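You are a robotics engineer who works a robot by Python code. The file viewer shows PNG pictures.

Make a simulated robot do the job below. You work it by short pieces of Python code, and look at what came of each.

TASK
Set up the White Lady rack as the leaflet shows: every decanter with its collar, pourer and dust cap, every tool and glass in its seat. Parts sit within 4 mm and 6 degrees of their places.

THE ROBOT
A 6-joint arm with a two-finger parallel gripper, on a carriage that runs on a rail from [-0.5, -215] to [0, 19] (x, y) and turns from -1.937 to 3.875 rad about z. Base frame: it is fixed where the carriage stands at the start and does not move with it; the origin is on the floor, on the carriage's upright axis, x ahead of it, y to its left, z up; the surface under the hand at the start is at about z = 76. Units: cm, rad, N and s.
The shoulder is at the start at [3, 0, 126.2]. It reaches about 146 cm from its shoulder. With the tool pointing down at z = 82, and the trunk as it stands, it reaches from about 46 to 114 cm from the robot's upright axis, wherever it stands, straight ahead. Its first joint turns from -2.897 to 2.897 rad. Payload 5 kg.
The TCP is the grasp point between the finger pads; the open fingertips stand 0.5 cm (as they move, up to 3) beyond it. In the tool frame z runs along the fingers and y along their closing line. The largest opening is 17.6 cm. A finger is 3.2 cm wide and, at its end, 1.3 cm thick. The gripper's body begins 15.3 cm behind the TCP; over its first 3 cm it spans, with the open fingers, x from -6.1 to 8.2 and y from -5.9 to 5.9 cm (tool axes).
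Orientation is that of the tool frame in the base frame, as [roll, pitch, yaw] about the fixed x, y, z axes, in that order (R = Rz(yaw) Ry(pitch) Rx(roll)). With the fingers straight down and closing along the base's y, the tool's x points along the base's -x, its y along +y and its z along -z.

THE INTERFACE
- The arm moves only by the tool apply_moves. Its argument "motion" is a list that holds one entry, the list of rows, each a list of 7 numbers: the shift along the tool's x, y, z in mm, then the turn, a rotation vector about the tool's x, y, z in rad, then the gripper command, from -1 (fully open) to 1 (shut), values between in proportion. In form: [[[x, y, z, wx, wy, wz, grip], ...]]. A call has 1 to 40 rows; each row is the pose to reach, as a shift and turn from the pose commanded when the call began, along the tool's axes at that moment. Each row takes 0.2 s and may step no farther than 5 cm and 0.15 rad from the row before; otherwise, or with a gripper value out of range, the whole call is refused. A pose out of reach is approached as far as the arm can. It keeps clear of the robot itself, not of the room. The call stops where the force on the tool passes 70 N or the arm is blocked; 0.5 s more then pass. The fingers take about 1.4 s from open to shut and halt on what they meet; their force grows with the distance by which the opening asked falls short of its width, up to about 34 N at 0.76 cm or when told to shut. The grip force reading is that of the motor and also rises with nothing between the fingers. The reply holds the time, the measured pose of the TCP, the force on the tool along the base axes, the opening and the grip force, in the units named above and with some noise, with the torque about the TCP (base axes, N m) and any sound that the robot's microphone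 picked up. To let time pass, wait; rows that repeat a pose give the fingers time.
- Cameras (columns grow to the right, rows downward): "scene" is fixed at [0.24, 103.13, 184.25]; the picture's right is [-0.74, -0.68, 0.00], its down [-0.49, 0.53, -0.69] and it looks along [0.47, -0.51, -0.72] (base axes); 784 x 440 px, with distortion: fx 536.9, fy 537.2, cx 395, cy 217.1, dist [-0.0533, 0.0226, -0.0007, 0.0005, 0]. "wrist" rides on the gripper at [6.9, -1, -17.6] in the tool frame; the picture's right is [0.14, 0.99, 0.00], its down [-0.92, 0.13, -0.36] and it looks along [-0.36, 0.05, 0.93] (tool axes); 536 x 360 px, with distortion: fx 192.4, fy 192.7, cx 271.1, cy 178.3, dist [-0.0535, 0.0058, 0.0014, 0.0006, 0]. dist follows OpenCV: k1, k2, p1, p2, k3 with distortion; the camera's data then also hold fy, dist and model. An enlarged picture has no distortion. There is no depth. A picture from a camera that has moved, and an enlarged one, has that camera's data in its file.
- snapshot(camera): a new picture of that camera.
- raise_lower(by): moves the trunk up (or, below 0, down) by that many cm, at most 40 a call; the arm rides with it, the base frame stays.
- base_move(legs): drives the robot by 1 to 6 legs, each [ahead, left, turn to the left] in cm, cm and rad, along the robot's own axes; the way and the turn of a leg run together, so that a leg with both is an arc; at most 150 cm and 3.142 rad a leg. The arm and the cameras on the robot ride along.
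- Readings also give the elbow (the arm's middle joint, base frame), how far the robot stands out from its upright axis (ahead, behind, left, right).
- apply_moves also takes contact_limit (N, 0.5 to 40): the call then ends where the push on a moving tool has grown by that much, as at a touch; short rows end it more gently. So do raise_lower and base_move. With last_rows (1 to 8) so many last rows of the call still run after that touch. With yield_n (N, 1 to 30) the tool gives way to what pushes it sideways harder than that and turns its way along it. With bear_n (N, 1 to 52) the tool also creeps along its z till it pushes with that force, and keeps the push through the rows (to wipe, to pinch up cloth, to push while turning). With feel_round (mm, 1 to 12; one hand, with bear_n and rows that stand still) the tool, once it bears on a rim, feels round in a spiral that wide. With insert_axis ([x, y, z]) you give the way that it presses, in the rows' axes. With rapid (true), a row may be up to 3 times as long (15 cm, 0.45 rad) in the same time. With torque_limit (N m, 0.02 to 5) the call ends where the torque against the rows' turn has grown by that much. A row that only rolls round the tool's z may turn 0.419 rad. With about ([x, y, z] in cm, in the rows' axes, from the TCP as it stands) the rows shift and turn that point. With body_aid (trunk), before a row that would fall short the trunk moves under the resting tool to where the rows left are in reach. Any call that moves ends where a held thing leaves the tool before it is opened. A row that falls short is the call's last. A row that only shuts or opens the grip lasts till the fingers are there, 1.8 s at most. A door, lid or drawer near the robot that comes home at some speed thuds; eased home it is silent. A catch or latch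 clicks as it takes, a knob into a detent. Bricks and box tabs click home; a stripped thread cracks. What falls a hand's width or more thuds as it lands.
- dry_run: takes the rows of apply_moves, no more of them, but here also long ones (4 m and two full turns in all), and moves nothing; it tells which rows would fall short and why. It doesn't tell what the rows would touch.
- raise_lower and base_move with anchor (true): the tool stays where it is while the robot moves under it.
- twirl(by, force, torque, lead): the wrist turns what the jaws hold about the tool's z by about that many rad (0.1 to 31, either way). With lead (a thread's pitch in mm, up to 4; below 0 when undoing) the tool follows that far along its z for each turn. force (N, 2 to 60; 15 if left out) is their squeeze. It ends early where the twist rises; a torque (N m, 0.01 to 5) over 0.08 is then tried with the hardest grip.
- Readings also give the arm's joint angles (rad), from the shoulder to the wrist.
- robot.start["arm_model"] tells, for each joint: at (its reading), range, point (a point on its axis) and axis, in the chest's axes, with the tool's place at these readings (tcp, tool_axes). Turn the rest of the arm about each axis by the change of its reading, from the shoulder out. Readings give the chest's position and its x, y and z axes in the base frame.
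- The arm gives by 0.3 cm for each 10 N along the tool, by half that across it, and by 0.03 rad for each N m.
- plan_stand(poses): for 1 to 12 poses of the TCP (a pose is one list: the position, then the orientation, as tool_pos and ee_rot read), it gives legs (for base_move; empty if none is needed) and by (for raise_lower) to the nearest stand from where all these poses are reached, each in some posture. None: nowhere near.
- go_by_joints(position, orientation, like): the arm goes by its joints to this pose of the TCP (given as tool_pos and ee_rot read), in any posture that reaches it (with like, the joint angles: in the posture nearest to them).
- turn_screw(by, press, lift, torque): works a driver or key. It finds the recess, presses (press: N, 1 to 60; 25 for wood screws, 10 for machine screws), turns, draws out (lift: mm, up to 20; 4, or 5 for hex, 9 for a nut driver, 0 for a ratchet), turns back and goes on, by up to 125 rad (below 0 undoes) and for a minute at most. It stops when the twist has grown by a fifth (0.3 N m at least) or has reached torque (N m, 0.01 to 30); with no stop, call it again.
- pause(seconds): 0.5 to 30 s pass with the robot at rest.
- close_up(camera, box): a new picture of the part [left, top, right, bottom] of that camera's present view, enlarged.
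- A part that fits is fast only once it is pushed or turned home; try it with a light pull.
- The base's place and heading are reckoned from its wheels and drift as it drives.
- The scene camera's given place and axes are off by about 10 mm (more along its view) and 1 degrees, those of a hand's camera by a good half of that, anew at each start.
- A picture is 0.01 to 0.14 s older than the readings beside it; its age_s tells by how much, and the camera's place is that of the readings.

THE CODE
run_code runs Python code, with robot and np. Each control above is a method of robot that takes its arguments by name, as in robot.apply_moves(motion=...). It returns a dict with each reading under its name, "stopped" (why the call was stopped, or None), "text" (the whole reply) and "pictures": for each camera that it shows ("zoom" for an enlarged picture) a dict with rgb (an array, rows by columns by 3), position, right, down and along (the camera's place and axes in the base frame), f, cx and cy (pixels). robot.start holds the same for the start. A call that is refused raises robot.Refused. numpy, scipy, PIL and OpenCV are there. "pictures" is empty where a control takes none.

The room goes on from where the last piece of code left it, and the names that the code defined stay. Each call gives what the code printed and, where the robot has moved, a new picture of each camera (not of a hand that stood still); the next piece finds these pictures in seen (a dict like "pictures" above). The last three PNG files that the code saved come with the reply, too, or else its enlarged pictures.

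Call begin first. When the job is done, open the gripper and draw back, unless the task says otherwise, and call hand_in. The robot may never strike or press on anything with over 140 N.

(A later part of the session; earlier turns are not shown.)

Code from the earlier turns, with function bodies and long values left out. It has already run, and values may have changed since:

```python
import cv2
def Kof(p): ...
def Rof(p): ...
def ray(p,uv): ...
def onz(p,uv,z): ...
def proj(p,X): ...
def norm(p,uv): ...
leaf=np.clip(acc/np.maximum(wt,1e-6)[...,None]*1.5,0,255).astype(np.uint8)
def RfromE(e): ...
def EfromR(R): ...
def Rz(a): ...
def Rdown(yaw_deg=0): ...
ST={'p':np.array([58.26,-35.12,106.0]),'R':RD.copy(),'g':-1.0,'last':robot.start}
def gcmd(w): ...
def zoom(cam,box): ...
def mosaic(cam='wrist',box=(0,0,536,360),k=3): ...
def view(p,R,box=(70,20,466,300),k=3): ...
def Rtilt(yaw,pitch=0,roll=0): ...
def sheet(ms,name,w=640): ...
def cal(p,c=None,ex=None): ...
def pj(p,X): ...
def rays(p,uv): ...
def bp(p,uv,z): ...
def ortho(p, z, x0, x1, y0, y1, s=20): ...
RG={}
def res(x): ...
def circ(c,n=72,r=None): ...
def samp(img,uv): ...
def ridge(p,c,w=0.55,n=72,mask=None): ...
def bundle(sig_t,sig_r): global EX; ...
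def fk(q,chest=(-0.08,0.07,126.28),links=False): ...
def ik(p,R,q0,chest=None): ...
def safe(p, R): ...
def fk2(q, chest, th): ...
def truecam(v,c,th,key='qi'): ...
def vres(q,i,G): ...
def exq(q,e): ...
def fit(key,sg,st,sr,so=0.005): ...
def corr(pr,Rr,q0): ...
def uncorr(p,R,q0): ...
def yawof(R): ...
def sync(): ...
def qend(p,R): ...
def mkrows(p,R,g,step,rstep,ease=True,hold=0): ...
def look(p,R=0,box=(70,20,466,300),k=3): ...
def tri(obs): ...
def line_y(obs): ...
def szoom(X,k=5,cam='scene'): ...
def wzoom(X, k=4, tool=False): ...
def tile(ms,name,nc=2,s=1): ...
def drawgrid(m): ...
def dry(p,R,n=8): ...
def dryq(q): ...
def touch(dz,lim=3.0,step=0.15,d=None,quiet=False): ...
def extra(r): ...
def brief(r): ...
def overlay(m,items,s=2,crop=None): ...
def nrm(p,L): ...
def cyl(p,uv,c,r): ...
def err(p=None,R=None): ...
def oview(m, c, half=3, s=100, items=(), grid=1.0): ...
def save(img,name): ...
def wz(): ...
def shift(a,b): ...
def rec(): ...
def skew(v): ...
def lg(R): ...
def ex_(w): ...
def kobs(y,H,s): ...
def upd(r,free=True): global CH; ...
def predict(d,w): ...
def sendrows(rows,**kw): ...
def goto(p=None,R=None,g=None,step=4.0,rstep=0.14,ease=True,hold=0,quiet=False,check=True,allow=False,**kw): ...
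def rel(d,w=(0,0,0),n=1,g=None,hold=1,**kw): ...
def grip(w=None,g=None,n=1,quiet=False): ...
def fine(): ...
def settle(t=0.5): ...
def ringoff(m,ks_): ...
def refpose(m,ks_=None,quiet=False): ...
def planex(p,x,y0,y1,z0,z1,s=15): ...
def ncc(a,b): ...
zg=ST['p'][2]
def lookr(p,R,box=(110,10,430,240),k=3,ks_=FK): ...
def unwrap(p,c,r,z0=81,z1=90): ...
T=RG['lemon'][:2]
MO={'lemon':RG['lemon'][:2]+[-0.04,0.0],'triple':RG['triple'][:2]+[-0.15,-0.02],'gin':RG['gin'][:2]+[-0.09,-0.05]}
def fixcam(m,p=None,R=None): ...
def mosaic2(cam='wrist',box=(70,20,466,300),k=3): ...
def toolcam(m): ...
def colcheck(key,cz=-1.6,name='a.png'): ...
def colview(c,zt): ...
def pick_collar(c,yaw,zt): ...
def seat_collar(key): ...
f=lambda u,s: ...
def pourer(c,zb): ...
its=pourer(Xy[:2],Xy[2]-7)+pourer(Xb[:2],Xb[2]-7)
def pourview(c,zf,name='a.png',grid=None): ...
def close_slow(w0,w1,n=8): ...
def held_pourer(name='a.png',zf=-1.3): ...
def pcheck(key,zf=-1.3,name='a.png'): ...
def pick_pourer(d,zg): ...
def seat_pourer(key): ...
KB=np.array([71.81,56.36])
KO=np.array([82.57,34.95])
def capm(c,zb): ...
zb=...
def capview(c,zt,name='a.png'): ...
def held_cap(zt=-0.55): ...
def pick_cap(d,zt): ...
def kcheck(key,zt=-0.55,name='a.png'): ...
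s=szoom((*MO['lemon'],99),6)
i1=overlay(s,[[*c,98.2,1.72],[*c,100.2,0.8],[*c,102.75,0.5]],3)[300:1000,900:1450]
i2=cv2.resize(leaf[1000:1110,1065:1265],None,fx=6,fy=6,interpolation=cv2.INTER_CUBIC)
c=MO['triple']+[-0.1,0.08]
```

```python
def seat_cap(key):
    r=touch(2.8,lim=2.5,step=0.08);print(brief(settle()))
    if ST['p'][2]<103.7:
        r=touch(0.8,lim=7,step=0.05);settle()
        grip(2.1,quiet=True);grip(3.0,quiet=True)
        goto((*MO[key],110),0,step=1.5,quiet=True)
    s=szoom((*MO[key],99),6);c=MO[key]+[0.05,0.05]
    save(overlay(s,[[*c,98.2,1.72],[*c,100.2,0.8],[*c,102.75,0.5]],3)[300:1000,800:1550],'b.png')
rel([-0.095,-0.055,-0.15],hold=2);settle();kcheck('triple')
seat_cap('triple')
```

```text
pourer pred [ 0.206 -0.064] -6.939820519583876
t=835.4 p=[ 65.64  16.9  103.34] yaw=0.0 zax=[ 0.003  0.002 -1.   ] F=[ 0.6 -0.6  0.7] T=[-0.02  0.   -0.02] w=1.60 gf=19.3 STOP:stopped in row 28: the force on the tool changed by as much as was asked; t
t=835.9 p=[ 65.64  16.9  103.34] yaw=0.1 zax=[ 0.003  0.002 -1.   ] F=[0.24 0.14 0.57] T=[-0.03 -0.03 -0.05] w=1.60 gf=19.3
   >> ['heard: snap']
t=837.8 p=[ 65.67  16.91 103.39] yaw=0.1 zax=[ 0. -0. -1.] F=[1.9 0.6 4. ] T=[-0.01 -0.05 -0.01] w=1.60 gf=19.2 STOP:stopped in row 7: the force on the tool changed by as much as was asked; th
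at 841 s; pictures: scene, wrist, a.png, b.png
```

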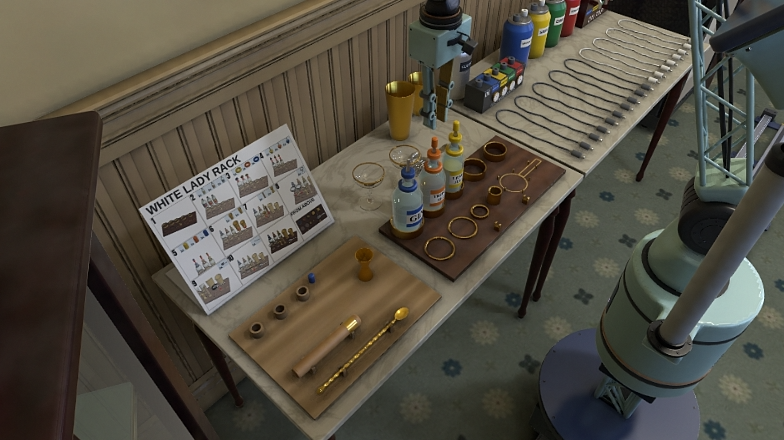

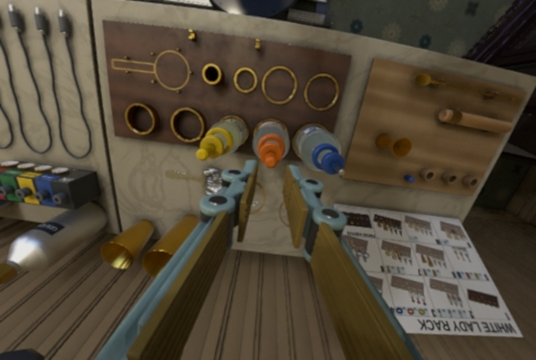

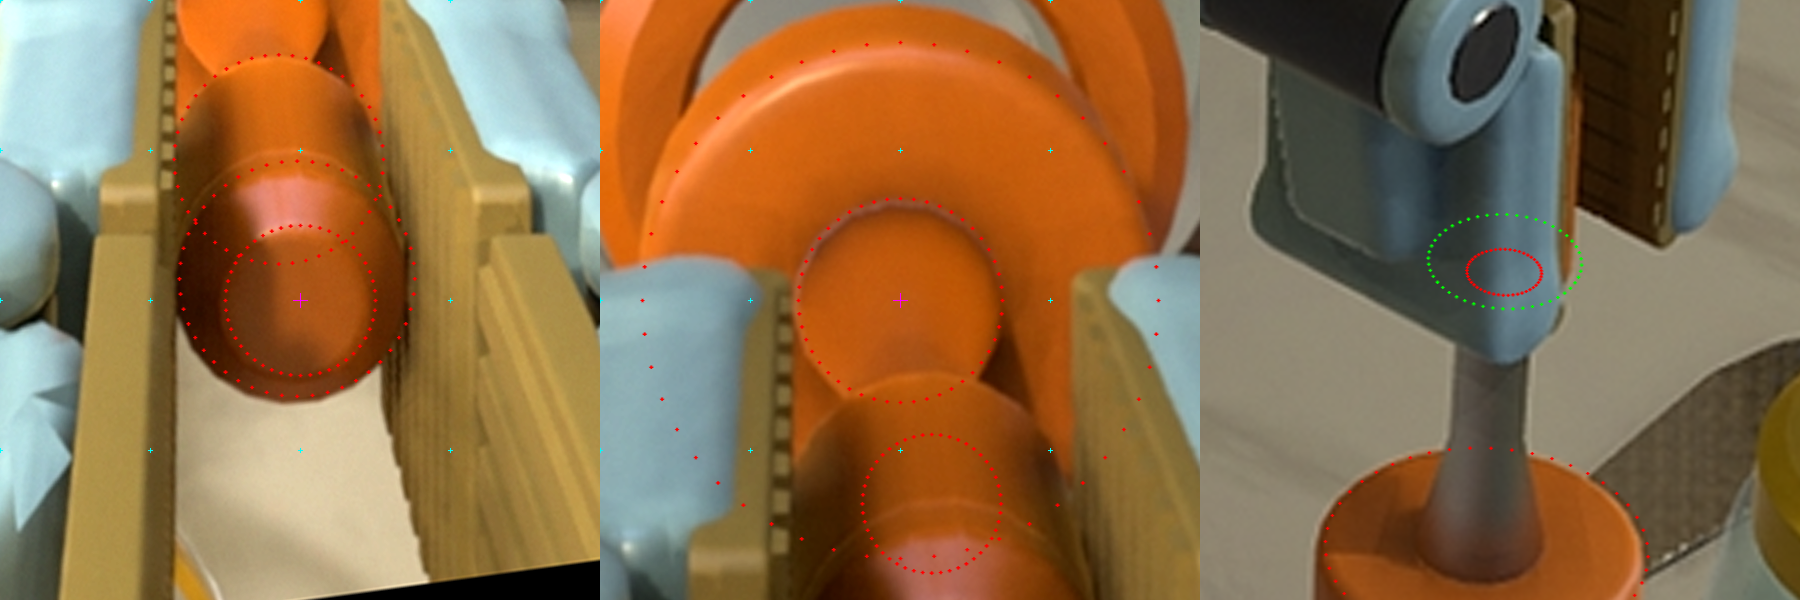

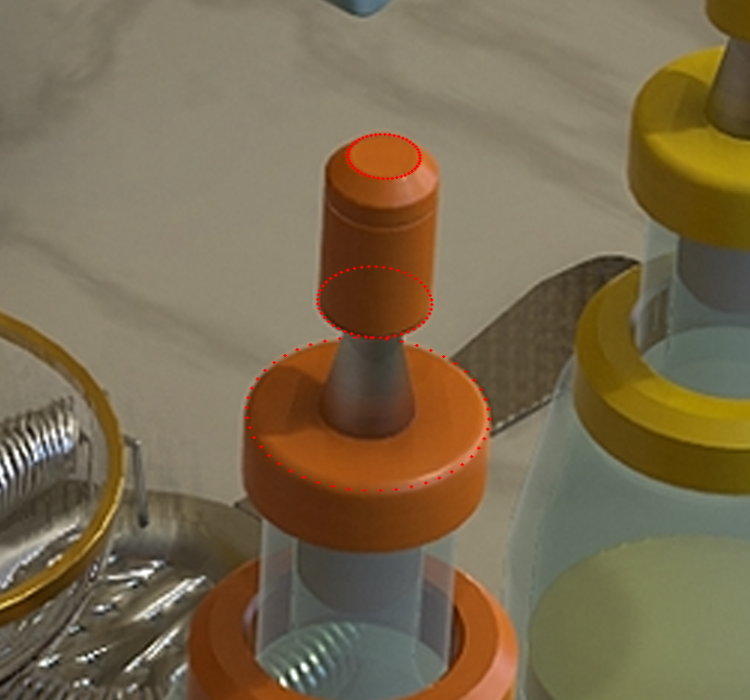

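```python
goto((68,42,110),0,quiet=True);goto((*KB,95),-90,quiet=True);goto((*KB,84),-90,step=2,quiet=True);fine();settle()
capview(KB,80.15)
```

```text
fine e [-0.007 -0.058  0.025] w [ 0.368 -0.355  1.392] sd [0.036 0.035 0.042]
pred in tool [ 0.057 -0.005 -3.825]
at 851 s; pictures: scene, wrist, a.png
```

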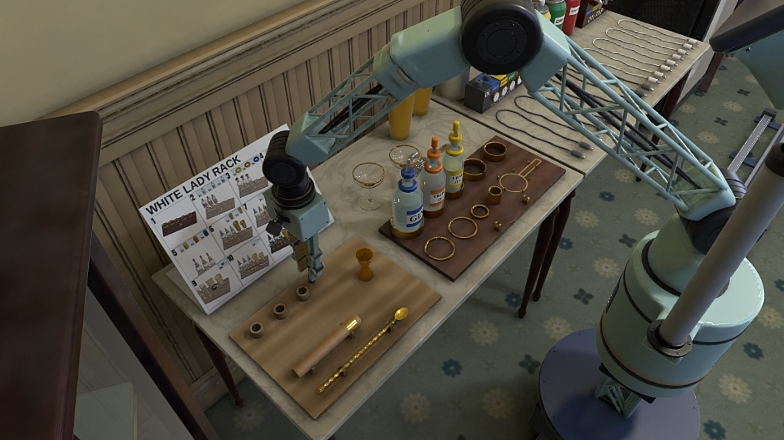

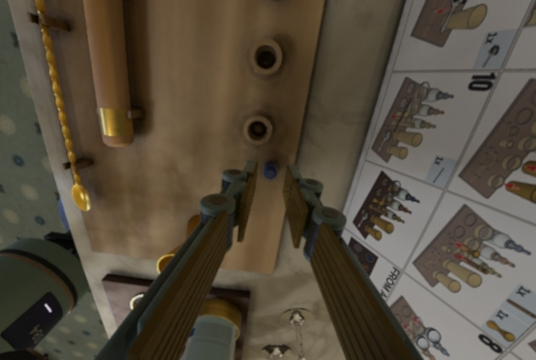

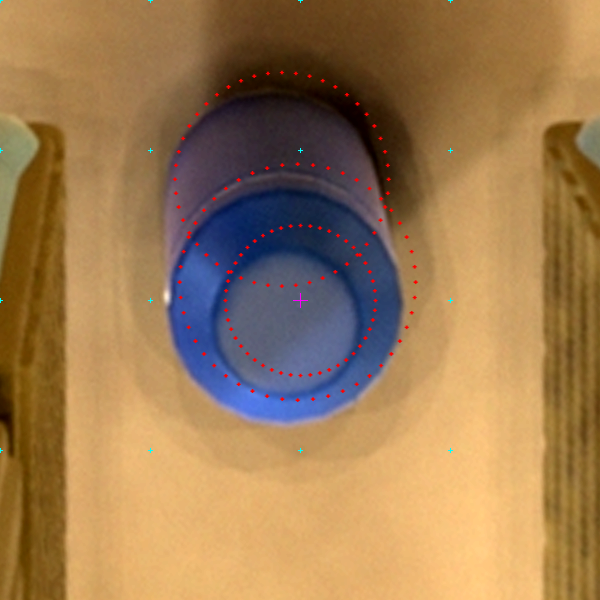

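```python
c=pick_cap((-0.045,-0.11),80.45)
goto((*c,96),-90,quiet=True);goto((68,42,110),0,quiet=True)
c=MO['gin']+[-0.1,0.05]
goto((*c,110),0,quiet=True);goto((*c,105.4),0,step=1.5,quiet=True);fine();settle()
kcheck('gin')
```

```text
t=856.2 p=[71.81 56.22 80.63] yaw=-90.1 zax=[-0. -0. -1.] F=[0.2 0.1 0.8] T=[ 0.01 -0.03 -0.03] w=2.99 gf=0.0 STOP:stopped in row 9: the force on the tool changed by as much as was asked; th
t=859.3 p=[71.69 56.18 80.83] yaw=-90.1 zax=[-0.001 -0.001 -1.   ] F=[ 0.13 -0.03  0.06] T=[ 0.01 -0.01 -0.01] w=1.57 gf=18.8
fine e [-0.008 -0.039  0.028] w [-0.168  0.346  0.127] sd [0.034 0.033 0.04 ]
pourer pred [ 0.096 -0.089] -7.172469694926377
at 871 s; pictures: scene, wrist, b.png, a.png
```

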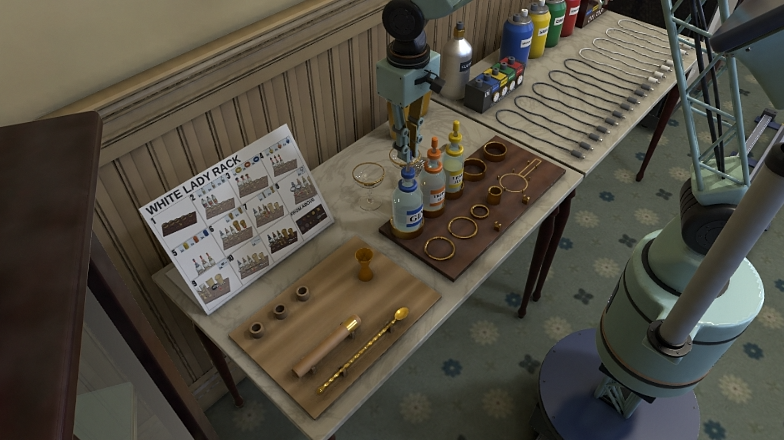

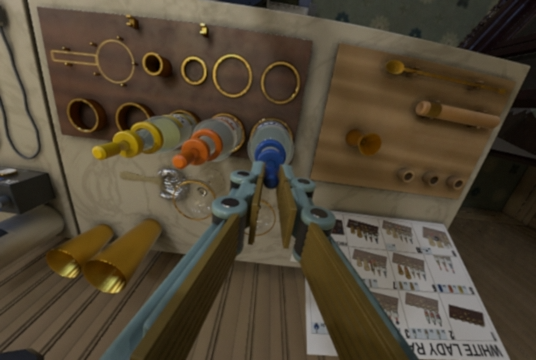

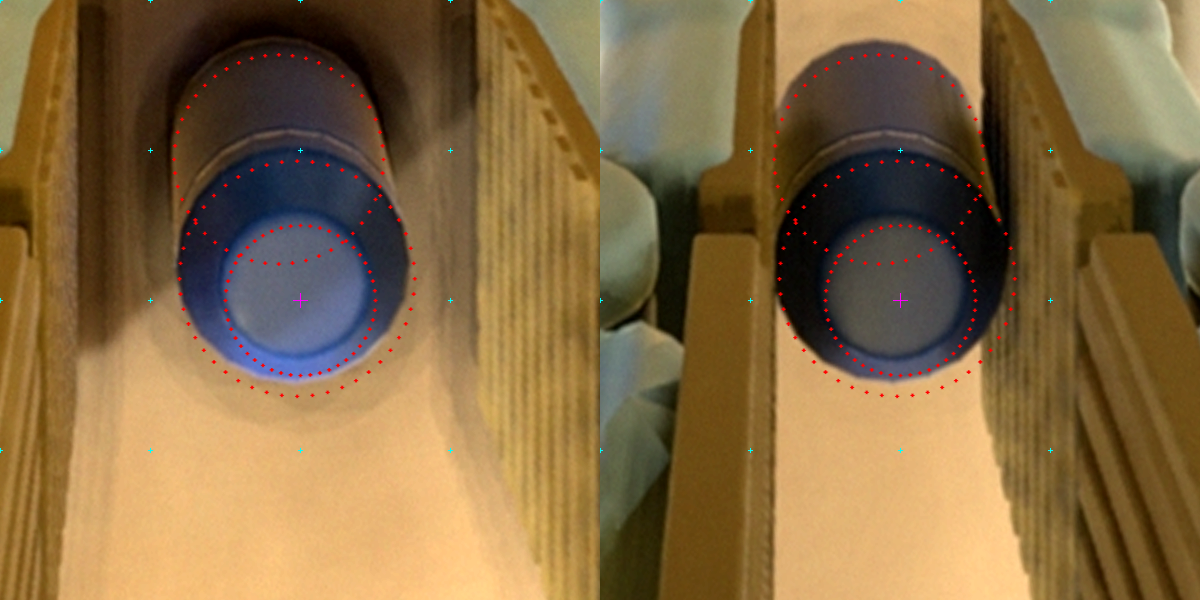

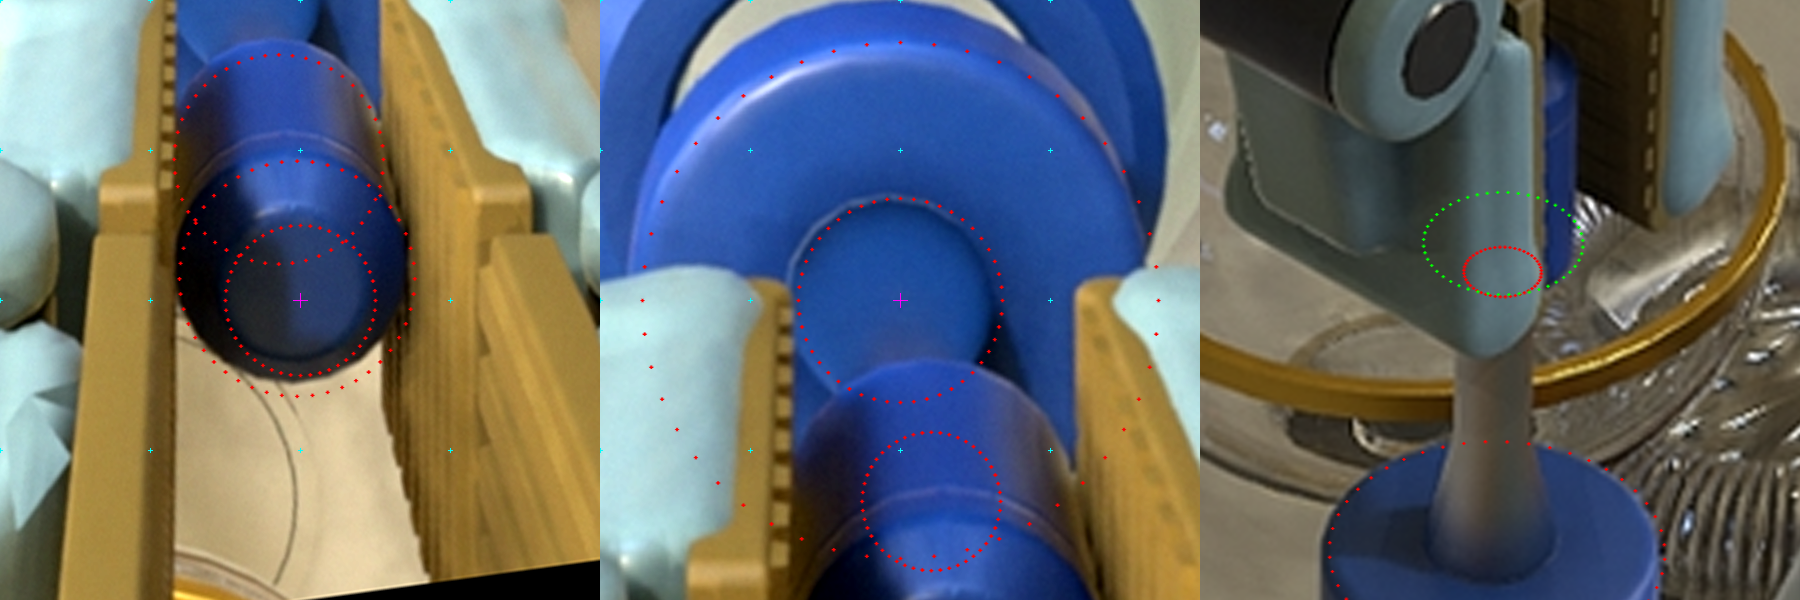

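```python
rel([0.085,-0.03,-0.15],hold=2);settle();kcheck('gin')
seat_cap('gin')
```

```text
pourer pred [-0.034  0.009] -7.001875653024939
t=878.7 p=[ 65.92  26.82 103.27] yaw=0.0 zax=[ 0.  0. -1.] F=[ 0.1 -0.1  0.4] T=[ 0.02  0.   -0.01] w=1.57 gf=18.8 STOP:stopped in row 28: the force on the tool changed by as much as was asked; t
t=879.2 p=[ 65.92  26.82 103.27] yaw=0.0 zax=[ 0.  0. -1.] F=[ 0.28 -0.17  0.74] T=[-0.02 -0.02 -0.05] w=1.57 gf=18.2
t=881.3 p=[ 65.95  26.8  103.27] yaw=-0.0 zax=[-0.  0. -1.] F=[-1.3 -0.1  1.6] T=[ 0.    0.02 -0.01] w=1.57 gf=18.9 STOP:stopped in row 8: the force on the tool changed by as much as was asked; th
   >> ['heard: snap']
at 885 s; pictures: scene, wrist, a.png, b.png
```

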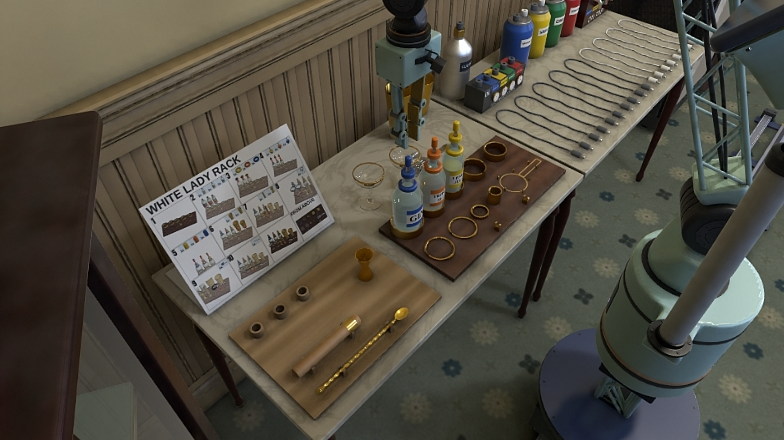

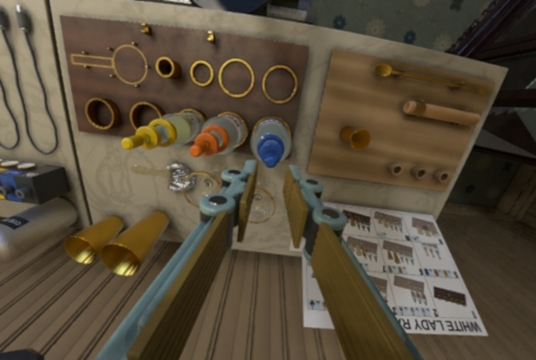

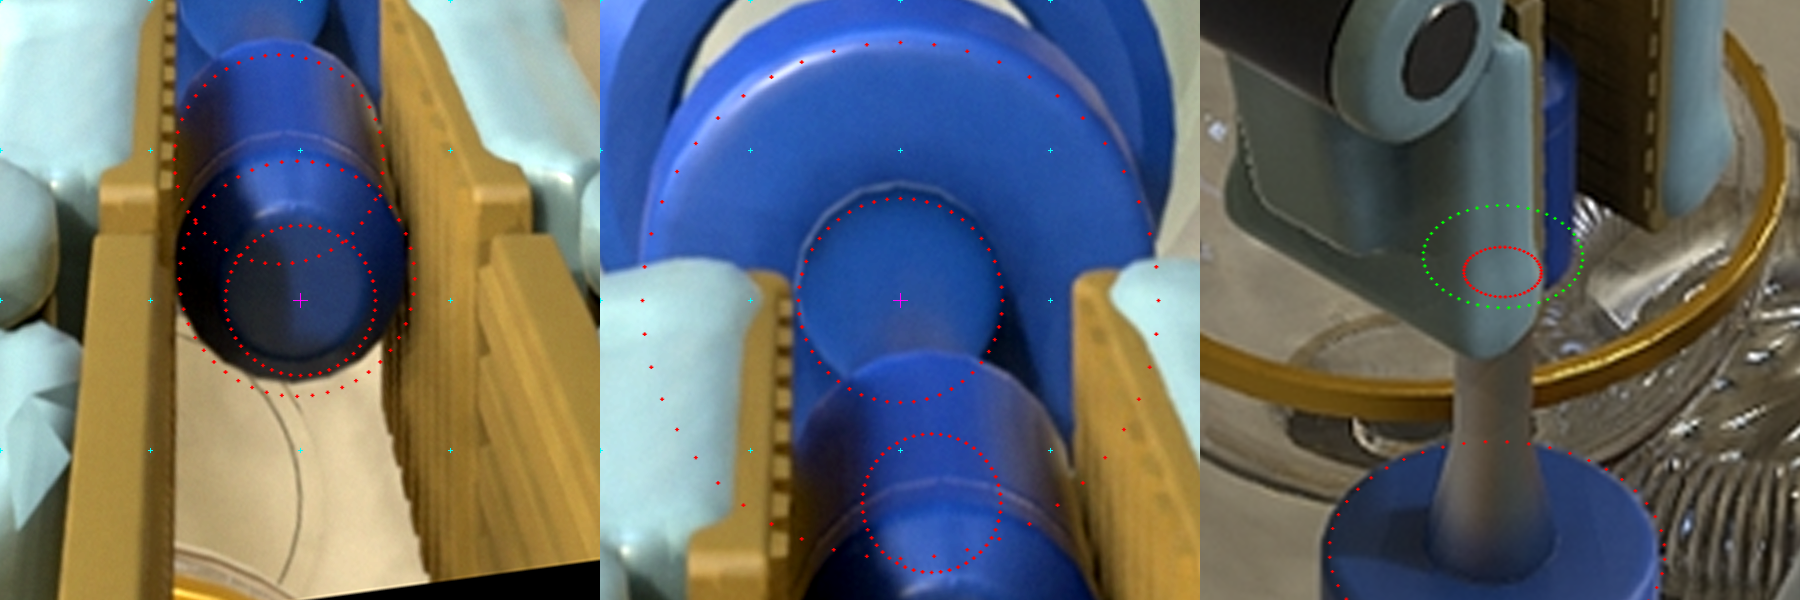

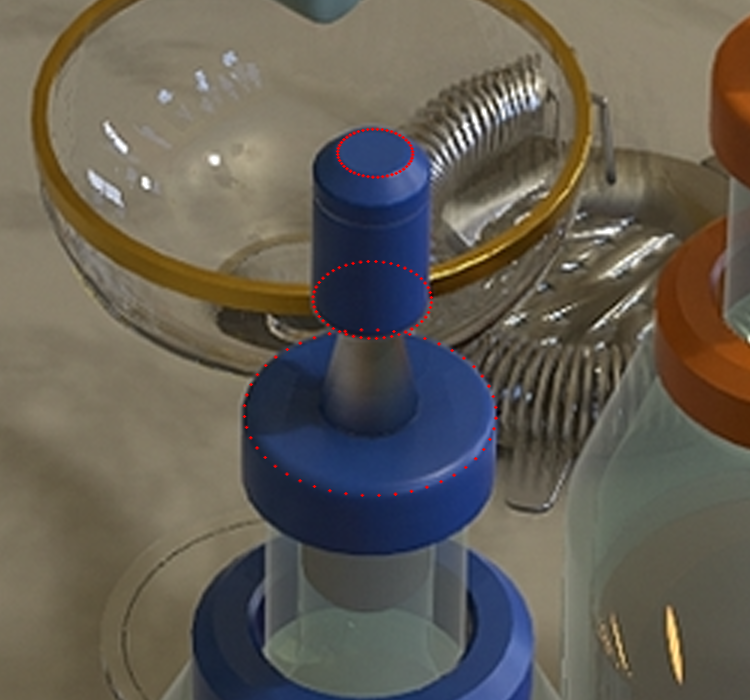

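```python
TL=np.array([95.85,-4.04]);TS=np.array([99.55,-18.5])
goto((72,20,112),0,g=gcmd(11),quiet=True);goto((84,0,112),0,quiet=True)
s=szoom((97,-10,85),4)
goto((*TL,104),0,quiet=True);goto((*TL,99),0,step=2,quiet=True);fine();settle()
m=mosaic2('wrist',(100,100,360,240),3)
tile([oview(m,(*TL,94.0),5.5,70,[[*TL,94.0,4.6]]),oview(m,(*TS,89.55),5.5,70,[[*TS,89.55,4.3]])],'a.png')
save(overlay(s,[[*TL,94.0,4.6],[*TS,89.55,4.3],[*TL,76.8,3.1],[*TS,76.8,2.8]],2.5)[:,500:1500],'b.png')
```

```text
fine e [ 0.015 -0.025  0.011] w [ 2.24   0.954 -0.912] sd [0.041 0.041 0.052]
at 893 s; pictures: scene, wrist, a.png, b.png
```

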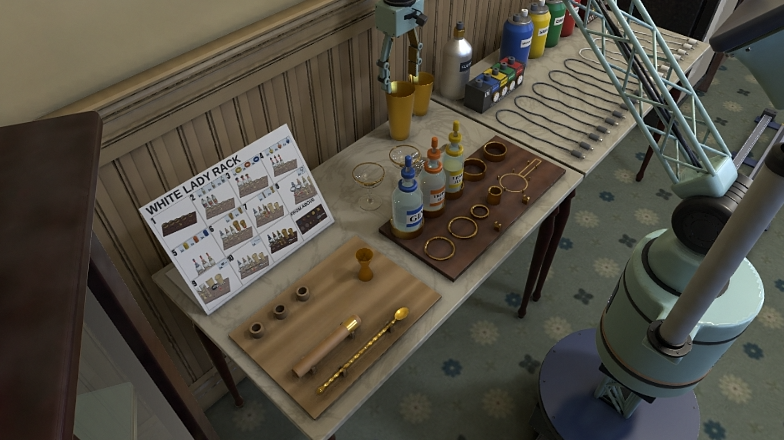

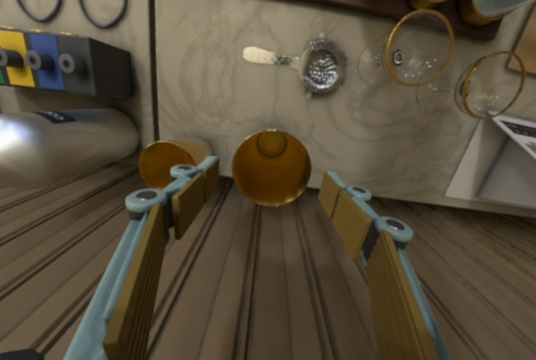

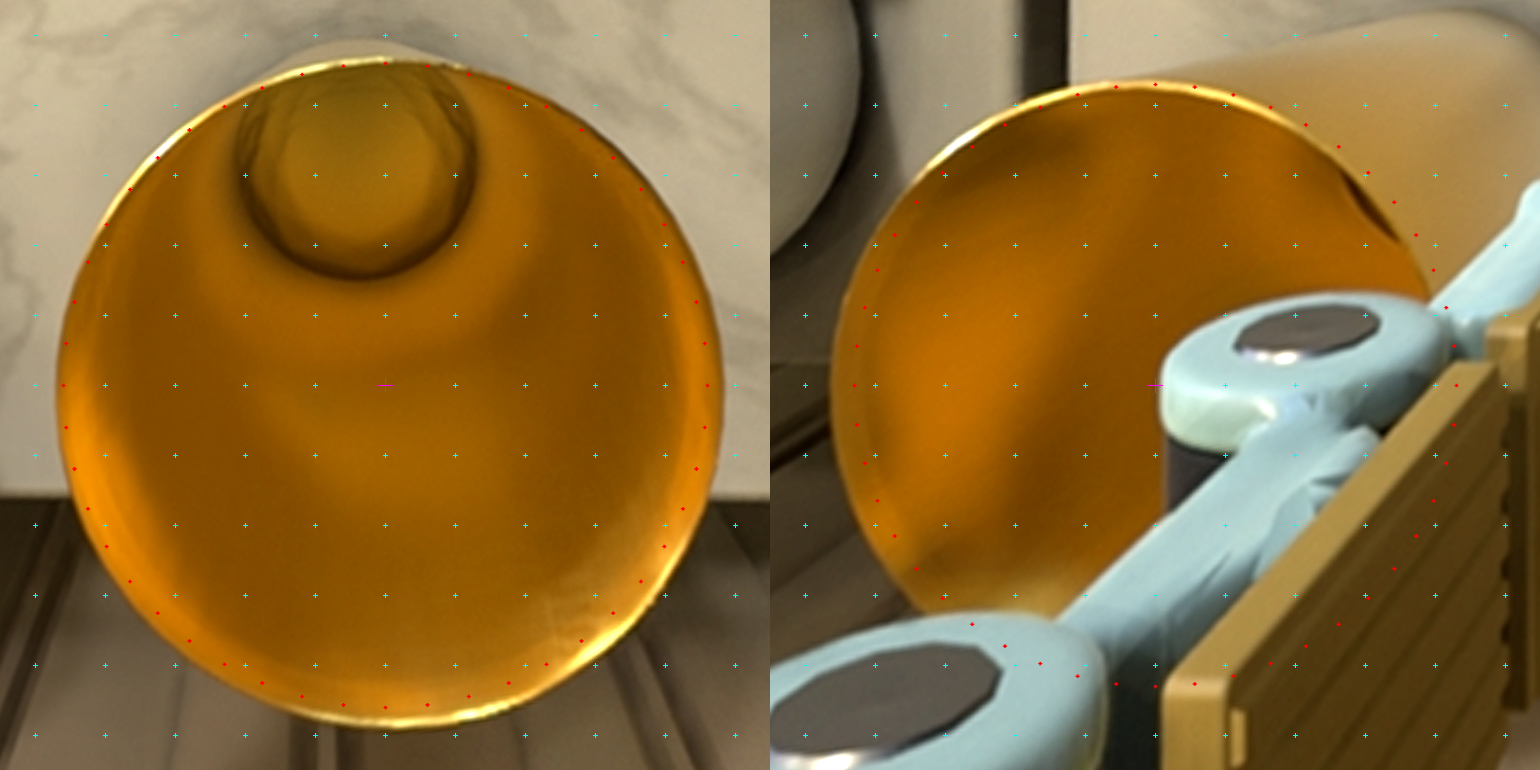

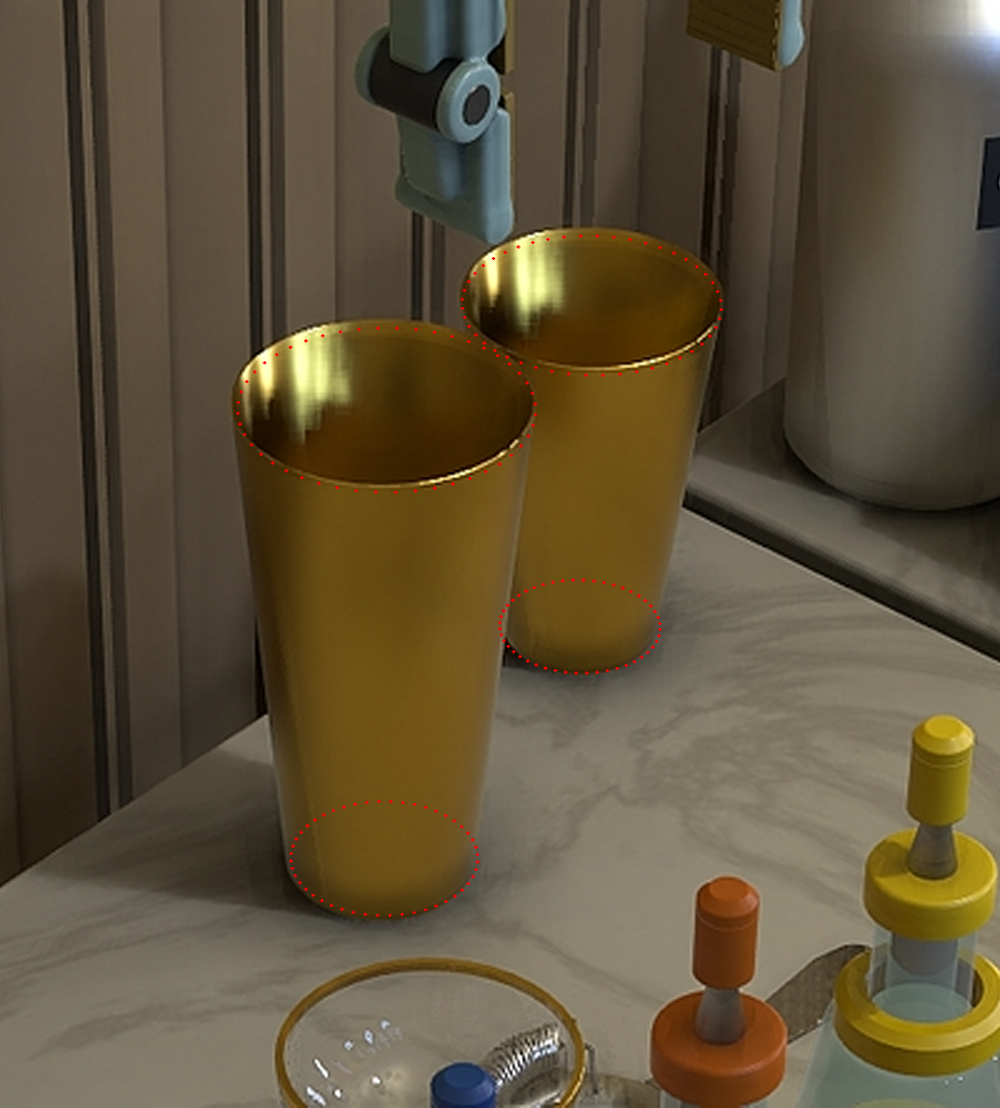

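```python
TL=TL+[0.03,0.09]
r=goto((*TL,94.9),step=1.0,contact_limit=3,quiet=True);assert not r['stopped'];fine()
grip(9.9,quiet=True);r=close_slow(9.6,8.75,3);assert 9.1<r['grip_width']<9.6
zg=ST['p'][2]
goto((*TL,97),step=0.7,quiet=True);print(brief(settle()))
goto((93,-4,103),step=2,quiet=True)
T=RG['tinL'][:2]
goto((82,-5,103),90,step=2.5,quiet=True);goto((*T,103),90,step=2.5,quiet=True)
goto((*T,99.6),90,step=1.5,quiet=True);fine();print(brief(settle()))
s=szoom((*T,86),5);m=refpose(mosaic2('wrist',(170,40,370,220),3),['tinS','str','mud','jig'])
zb=ST['p'][2]-(zg-76.55)
its=[[*T,zb+0.3,3.15],([*T,80.57,3.51],(0,255,0)),[*T,zb+17.75,4.7]]
save(overlay(m,its,2),'a.png');save(overlay(s,its,2.5)[:,600:1400],'b.png')
```

```text
fine e [ 0.054 -0.046 -0.02 ] w [ 2.161  1.75  -1.032] sd [0.035 0.035 0.044]
t=898.5 p=[95.9  -4.01 95.01] yaw=0.1 zax=[-0.001  0.002 -1.   ] F=[-0.02 -0.49  1.65] T=[-0.04 -0.02  0.03] w=9.10 gf=12.6
Traceback (most recent call last):
  File "code98", line 4, in <module>
    grip(9.9,quiet=True);r=close_slow(9.6,8.75,3);assert 9.1<r['grip_width']<9.6
                                                         ^^^^^^^^^^^^^^^^^^^^^^^
AssertionError
at 899 s; pictures: scene, wrist
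```

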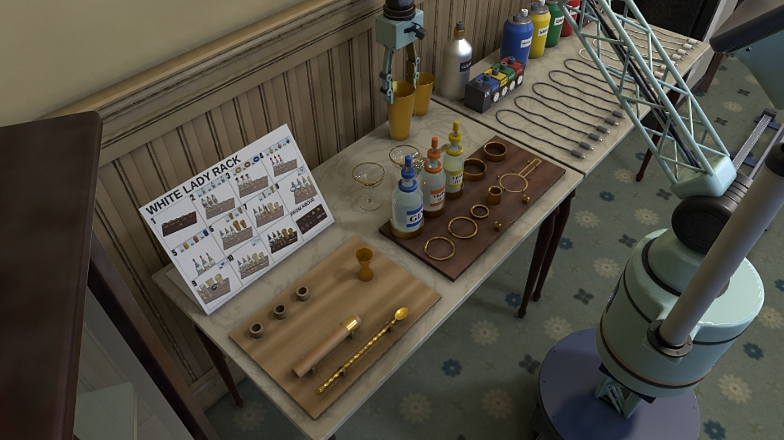

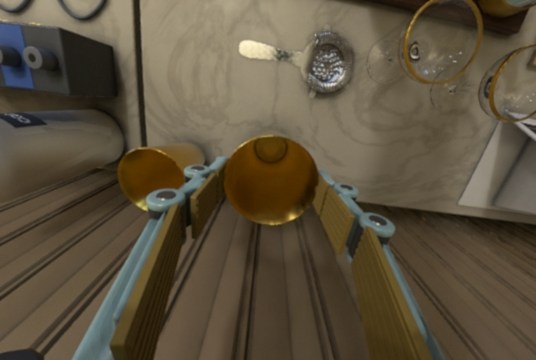

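```python
zg=ST['p'][2]
goto((*TL,97),step=0.7,quiet=True);r=settle(1);print(brief(r));assert r['mean force'][2]<-0.6
goto((93,-4,103),step=2,quiet=True)
T=RG['tinL'][:2]
goto((82,-5,103),90,step=2.5,quiet=True);goto((*T,103),90,step=2.5,quiet=True)
goto((*T,99.6),90,step=1.5,quiet=True);fine();print(brief(settle()))
s=szoom((*T,86),5);m=refpose(mosaic2('wrist',(170,40,400,240),3),['tinS','str','mud','jig'])
zb=ST['p'][2]-(zg-76.55)
its=[[*T,zb+0.3,3.15],([*T,80.57,3.51],(0,255,0)),[*T,zb+17.75,4.7]]
save(overlay(m,its,2),'a.png');save(overlay(s,its,2.5)[:,600:1400],'b.png')
```

```text
t=900.9 p=[95.85 -3.91 97.04] yaw=0.1 zax=[-0.     0.002 -1.   ] F=[ 0.01  0.06 -2.12] T=[-0.02 -0.03  0.01] w=9.10 gf=13.0
fine e [-0.005 -0.031 -0.001] w [-0.443  1.13   1.468] sd [0.034 0.035 0.045]
t=911.6 p=[65.92 -3.04 99.6 ] yaw=89.9 zax=[ 0.001  0.    -1.   ] F=[-0.02 -0.02 -2.04] T=[0.02 0.01 0.02] w=9.10 gf=13.8
refpose {'tinS': 72, 'str': 72, 'jig': 19} [ 0.106 -0.298 -0.165] [ 4.336 -0.414 -1.988] med 0.014694281476334226
at 912 s; pictures: scene, wrist, a.png, b.png
```

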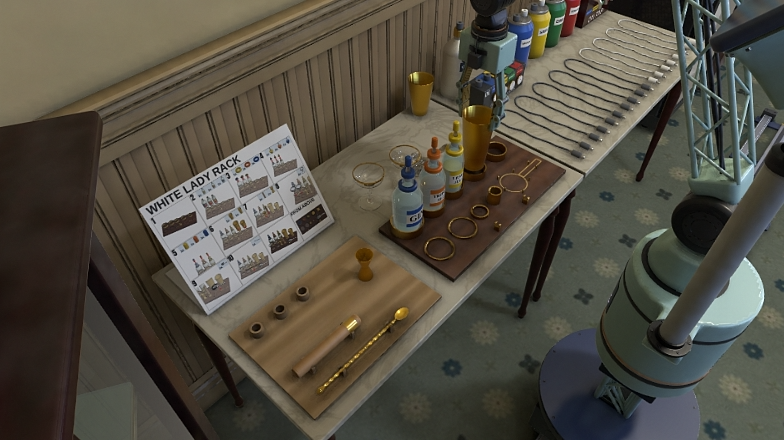

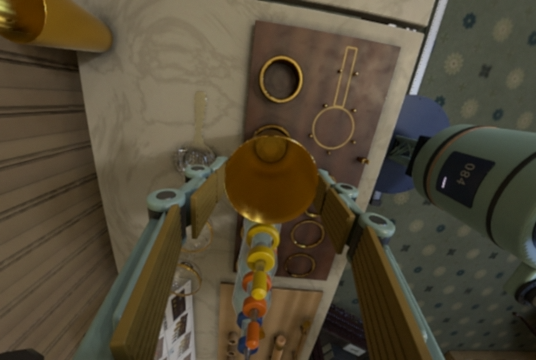

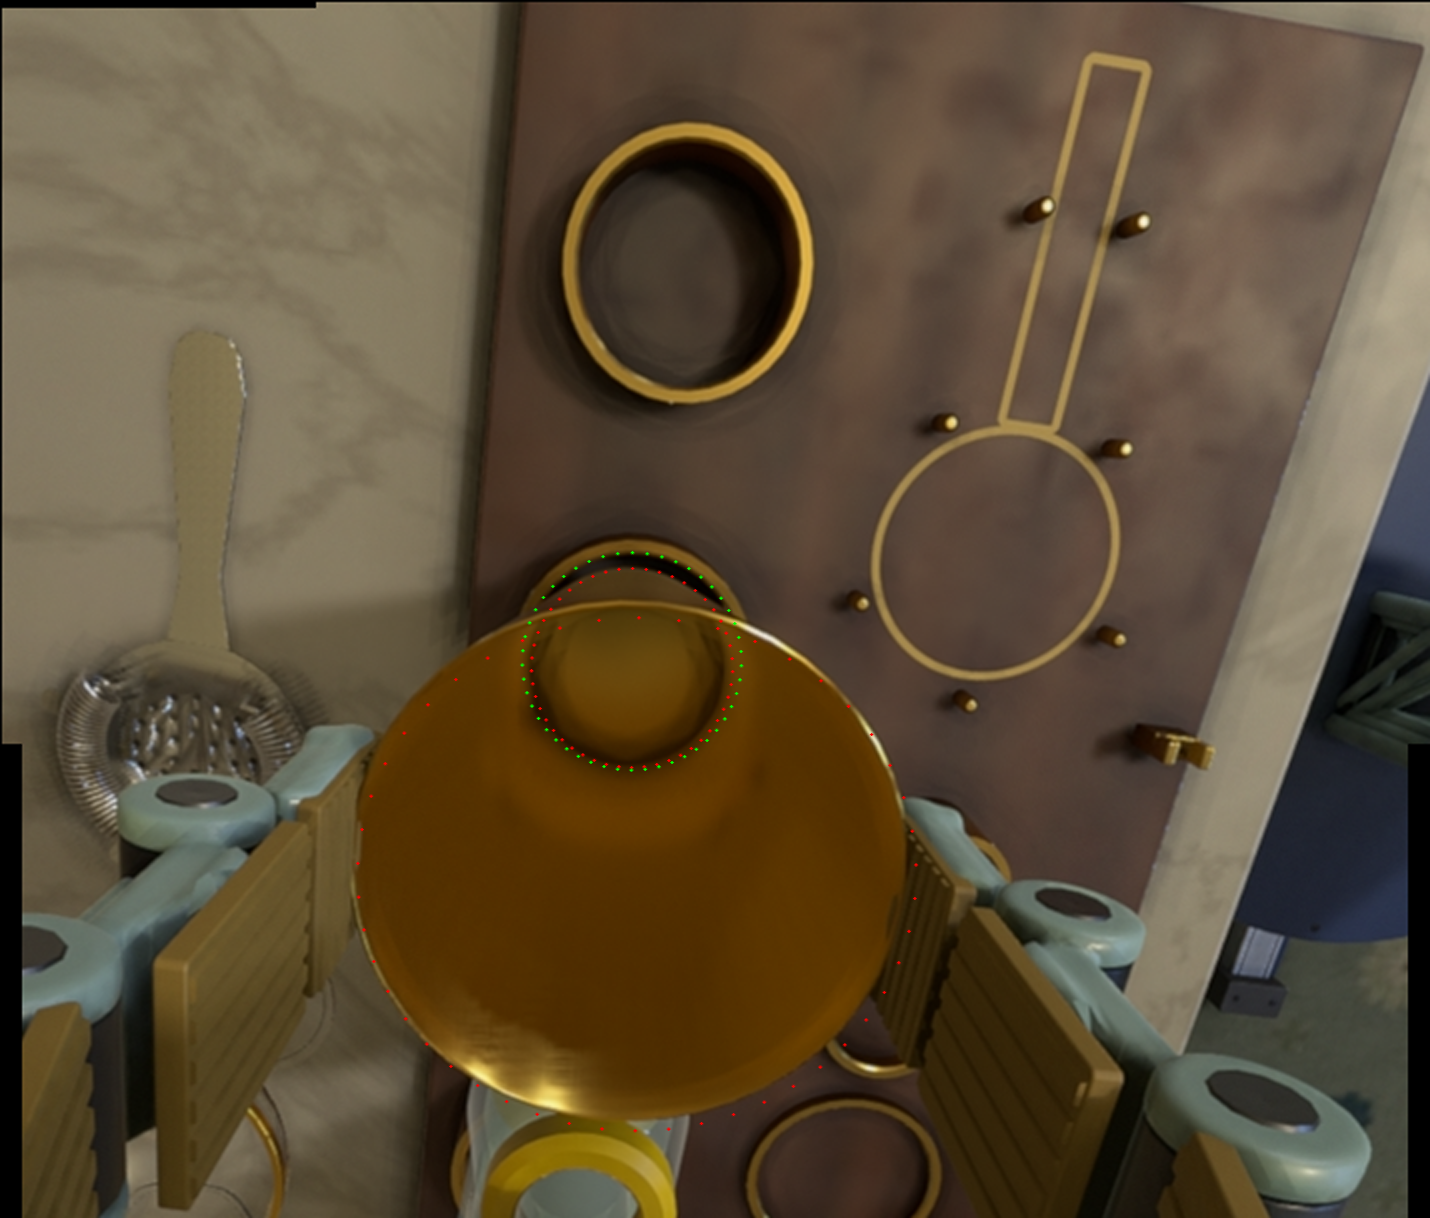

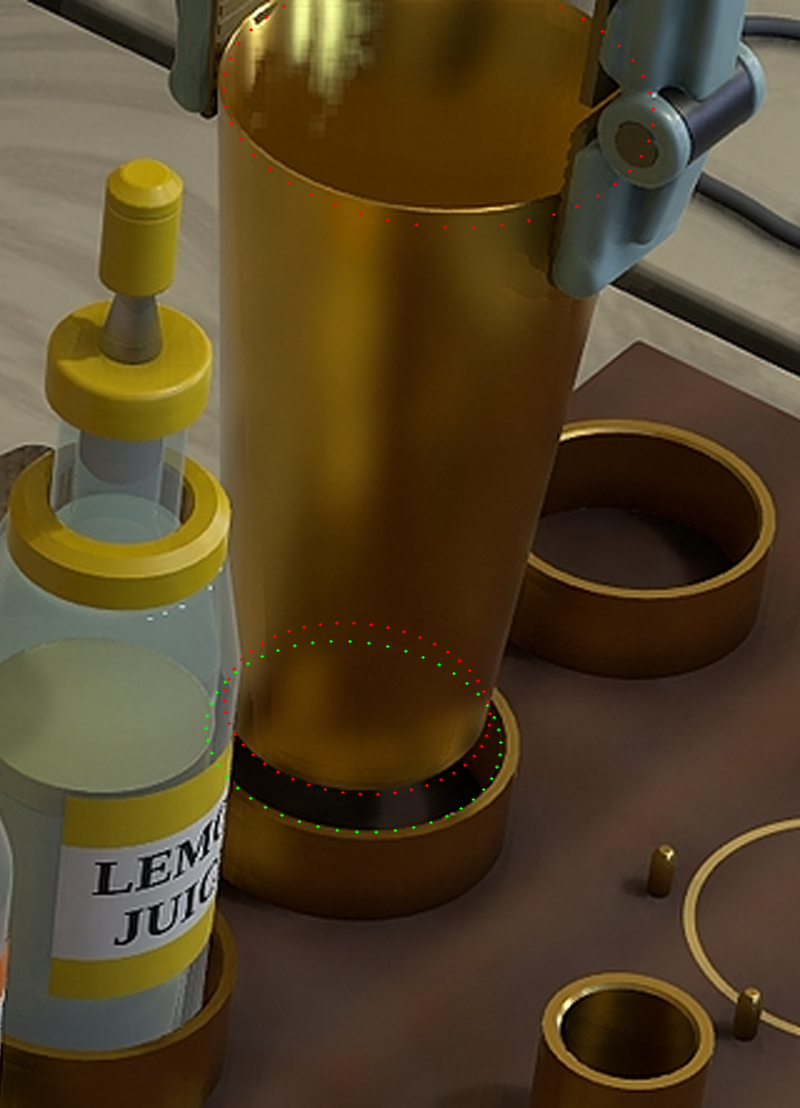

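```python
rel([-0.05,0.08,0],hold=1);T2=ST['tp'][:2].copy()
r=goto((*T2,97.1),step=0.2,ease=False,contact_limit=2.0);assert not r['stopped'];settle()
r=touch(1.2,lim=2.5,step=0.08);assert r['stopped'];print(brief(settle()),ST['p'][2]-zg)
assert ST['p'][2]-zg<1.75
rel([0,0,-0.06]);print(brief(settle()))
grip(9.6,quiet=True);grip(10.8,quiet=True)
goto((*T,106),90,step=1.5,quiet=True)
s=szoom((*T,86),4);save(overlay(s,[[*T,95.75,4.7],([*T,80.57,3.51],(0,255,0))],2.5)[:,600:1400],'b.png')
Rt=Rtilt(0,-20,0);TS=np.array([99.58,-18.62])
goto((78,-12,106),0,g=gcmd(10.2),quiet=True)
Pg=np.array([*TS,89.8])-Rt[:,2]*0.6
goto(Pg-Rt[:,2]*14,Rt,quiet=True);goto(Pg-Rt[:,2]*6,Rt,step=1.5,quiet=True);fine();settle()
m=wzoom((*TS,88),3)
tile([m,oview(m,(*TS,89.8),5.5,70,[[*TS,89.8,4.3]])],'a.png')
```

```text
t=915.2 p=[65.91 -2.94 97.08] yaw=89.9 zax=[ 0.001  0.001 -1.   ] F=[ 0.5  0.  -1.9] T=[-0.01 -0.01  0.02] w=9.10 gf=12.9
t=918.5 p=[65.9  -3.03 96.36] yaw=89.9 zax=[ 0.001  0.001 -1.   ] F=[ 0.8 -0.7 -2.7] T=[-0.01  0.01 -0.02] w=9.10 gf=13.3 STOP:stopped in row 12: the force on the tool changed by as much as was asked; t
t=919.0 p=[65.9  -3.03 96.36] yaw=89.9 zax=[ 0.001  0.    -1.   ] F=[-0.19 -0.26 -1.95] T=[ 0.02 -0.01  0.  ] w=9.10 gf=13.2 1.3514497518588087
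t=919.9 p=[65.9  -3.03 96.31] yaw=89.9 zax=[ 0.001  0.    -1.   ] F=[-0.02 -0.25 -1.09] T=[0.   0.01 0.01] w=9.10 gf=12.6
fine e [ 0.007 -0.007 -0.009] w [2.457 0.545 2.672] sd [0.041 0.042 0.053]
at 933 s; pictures: scene, wrist, b.png, a.png
```

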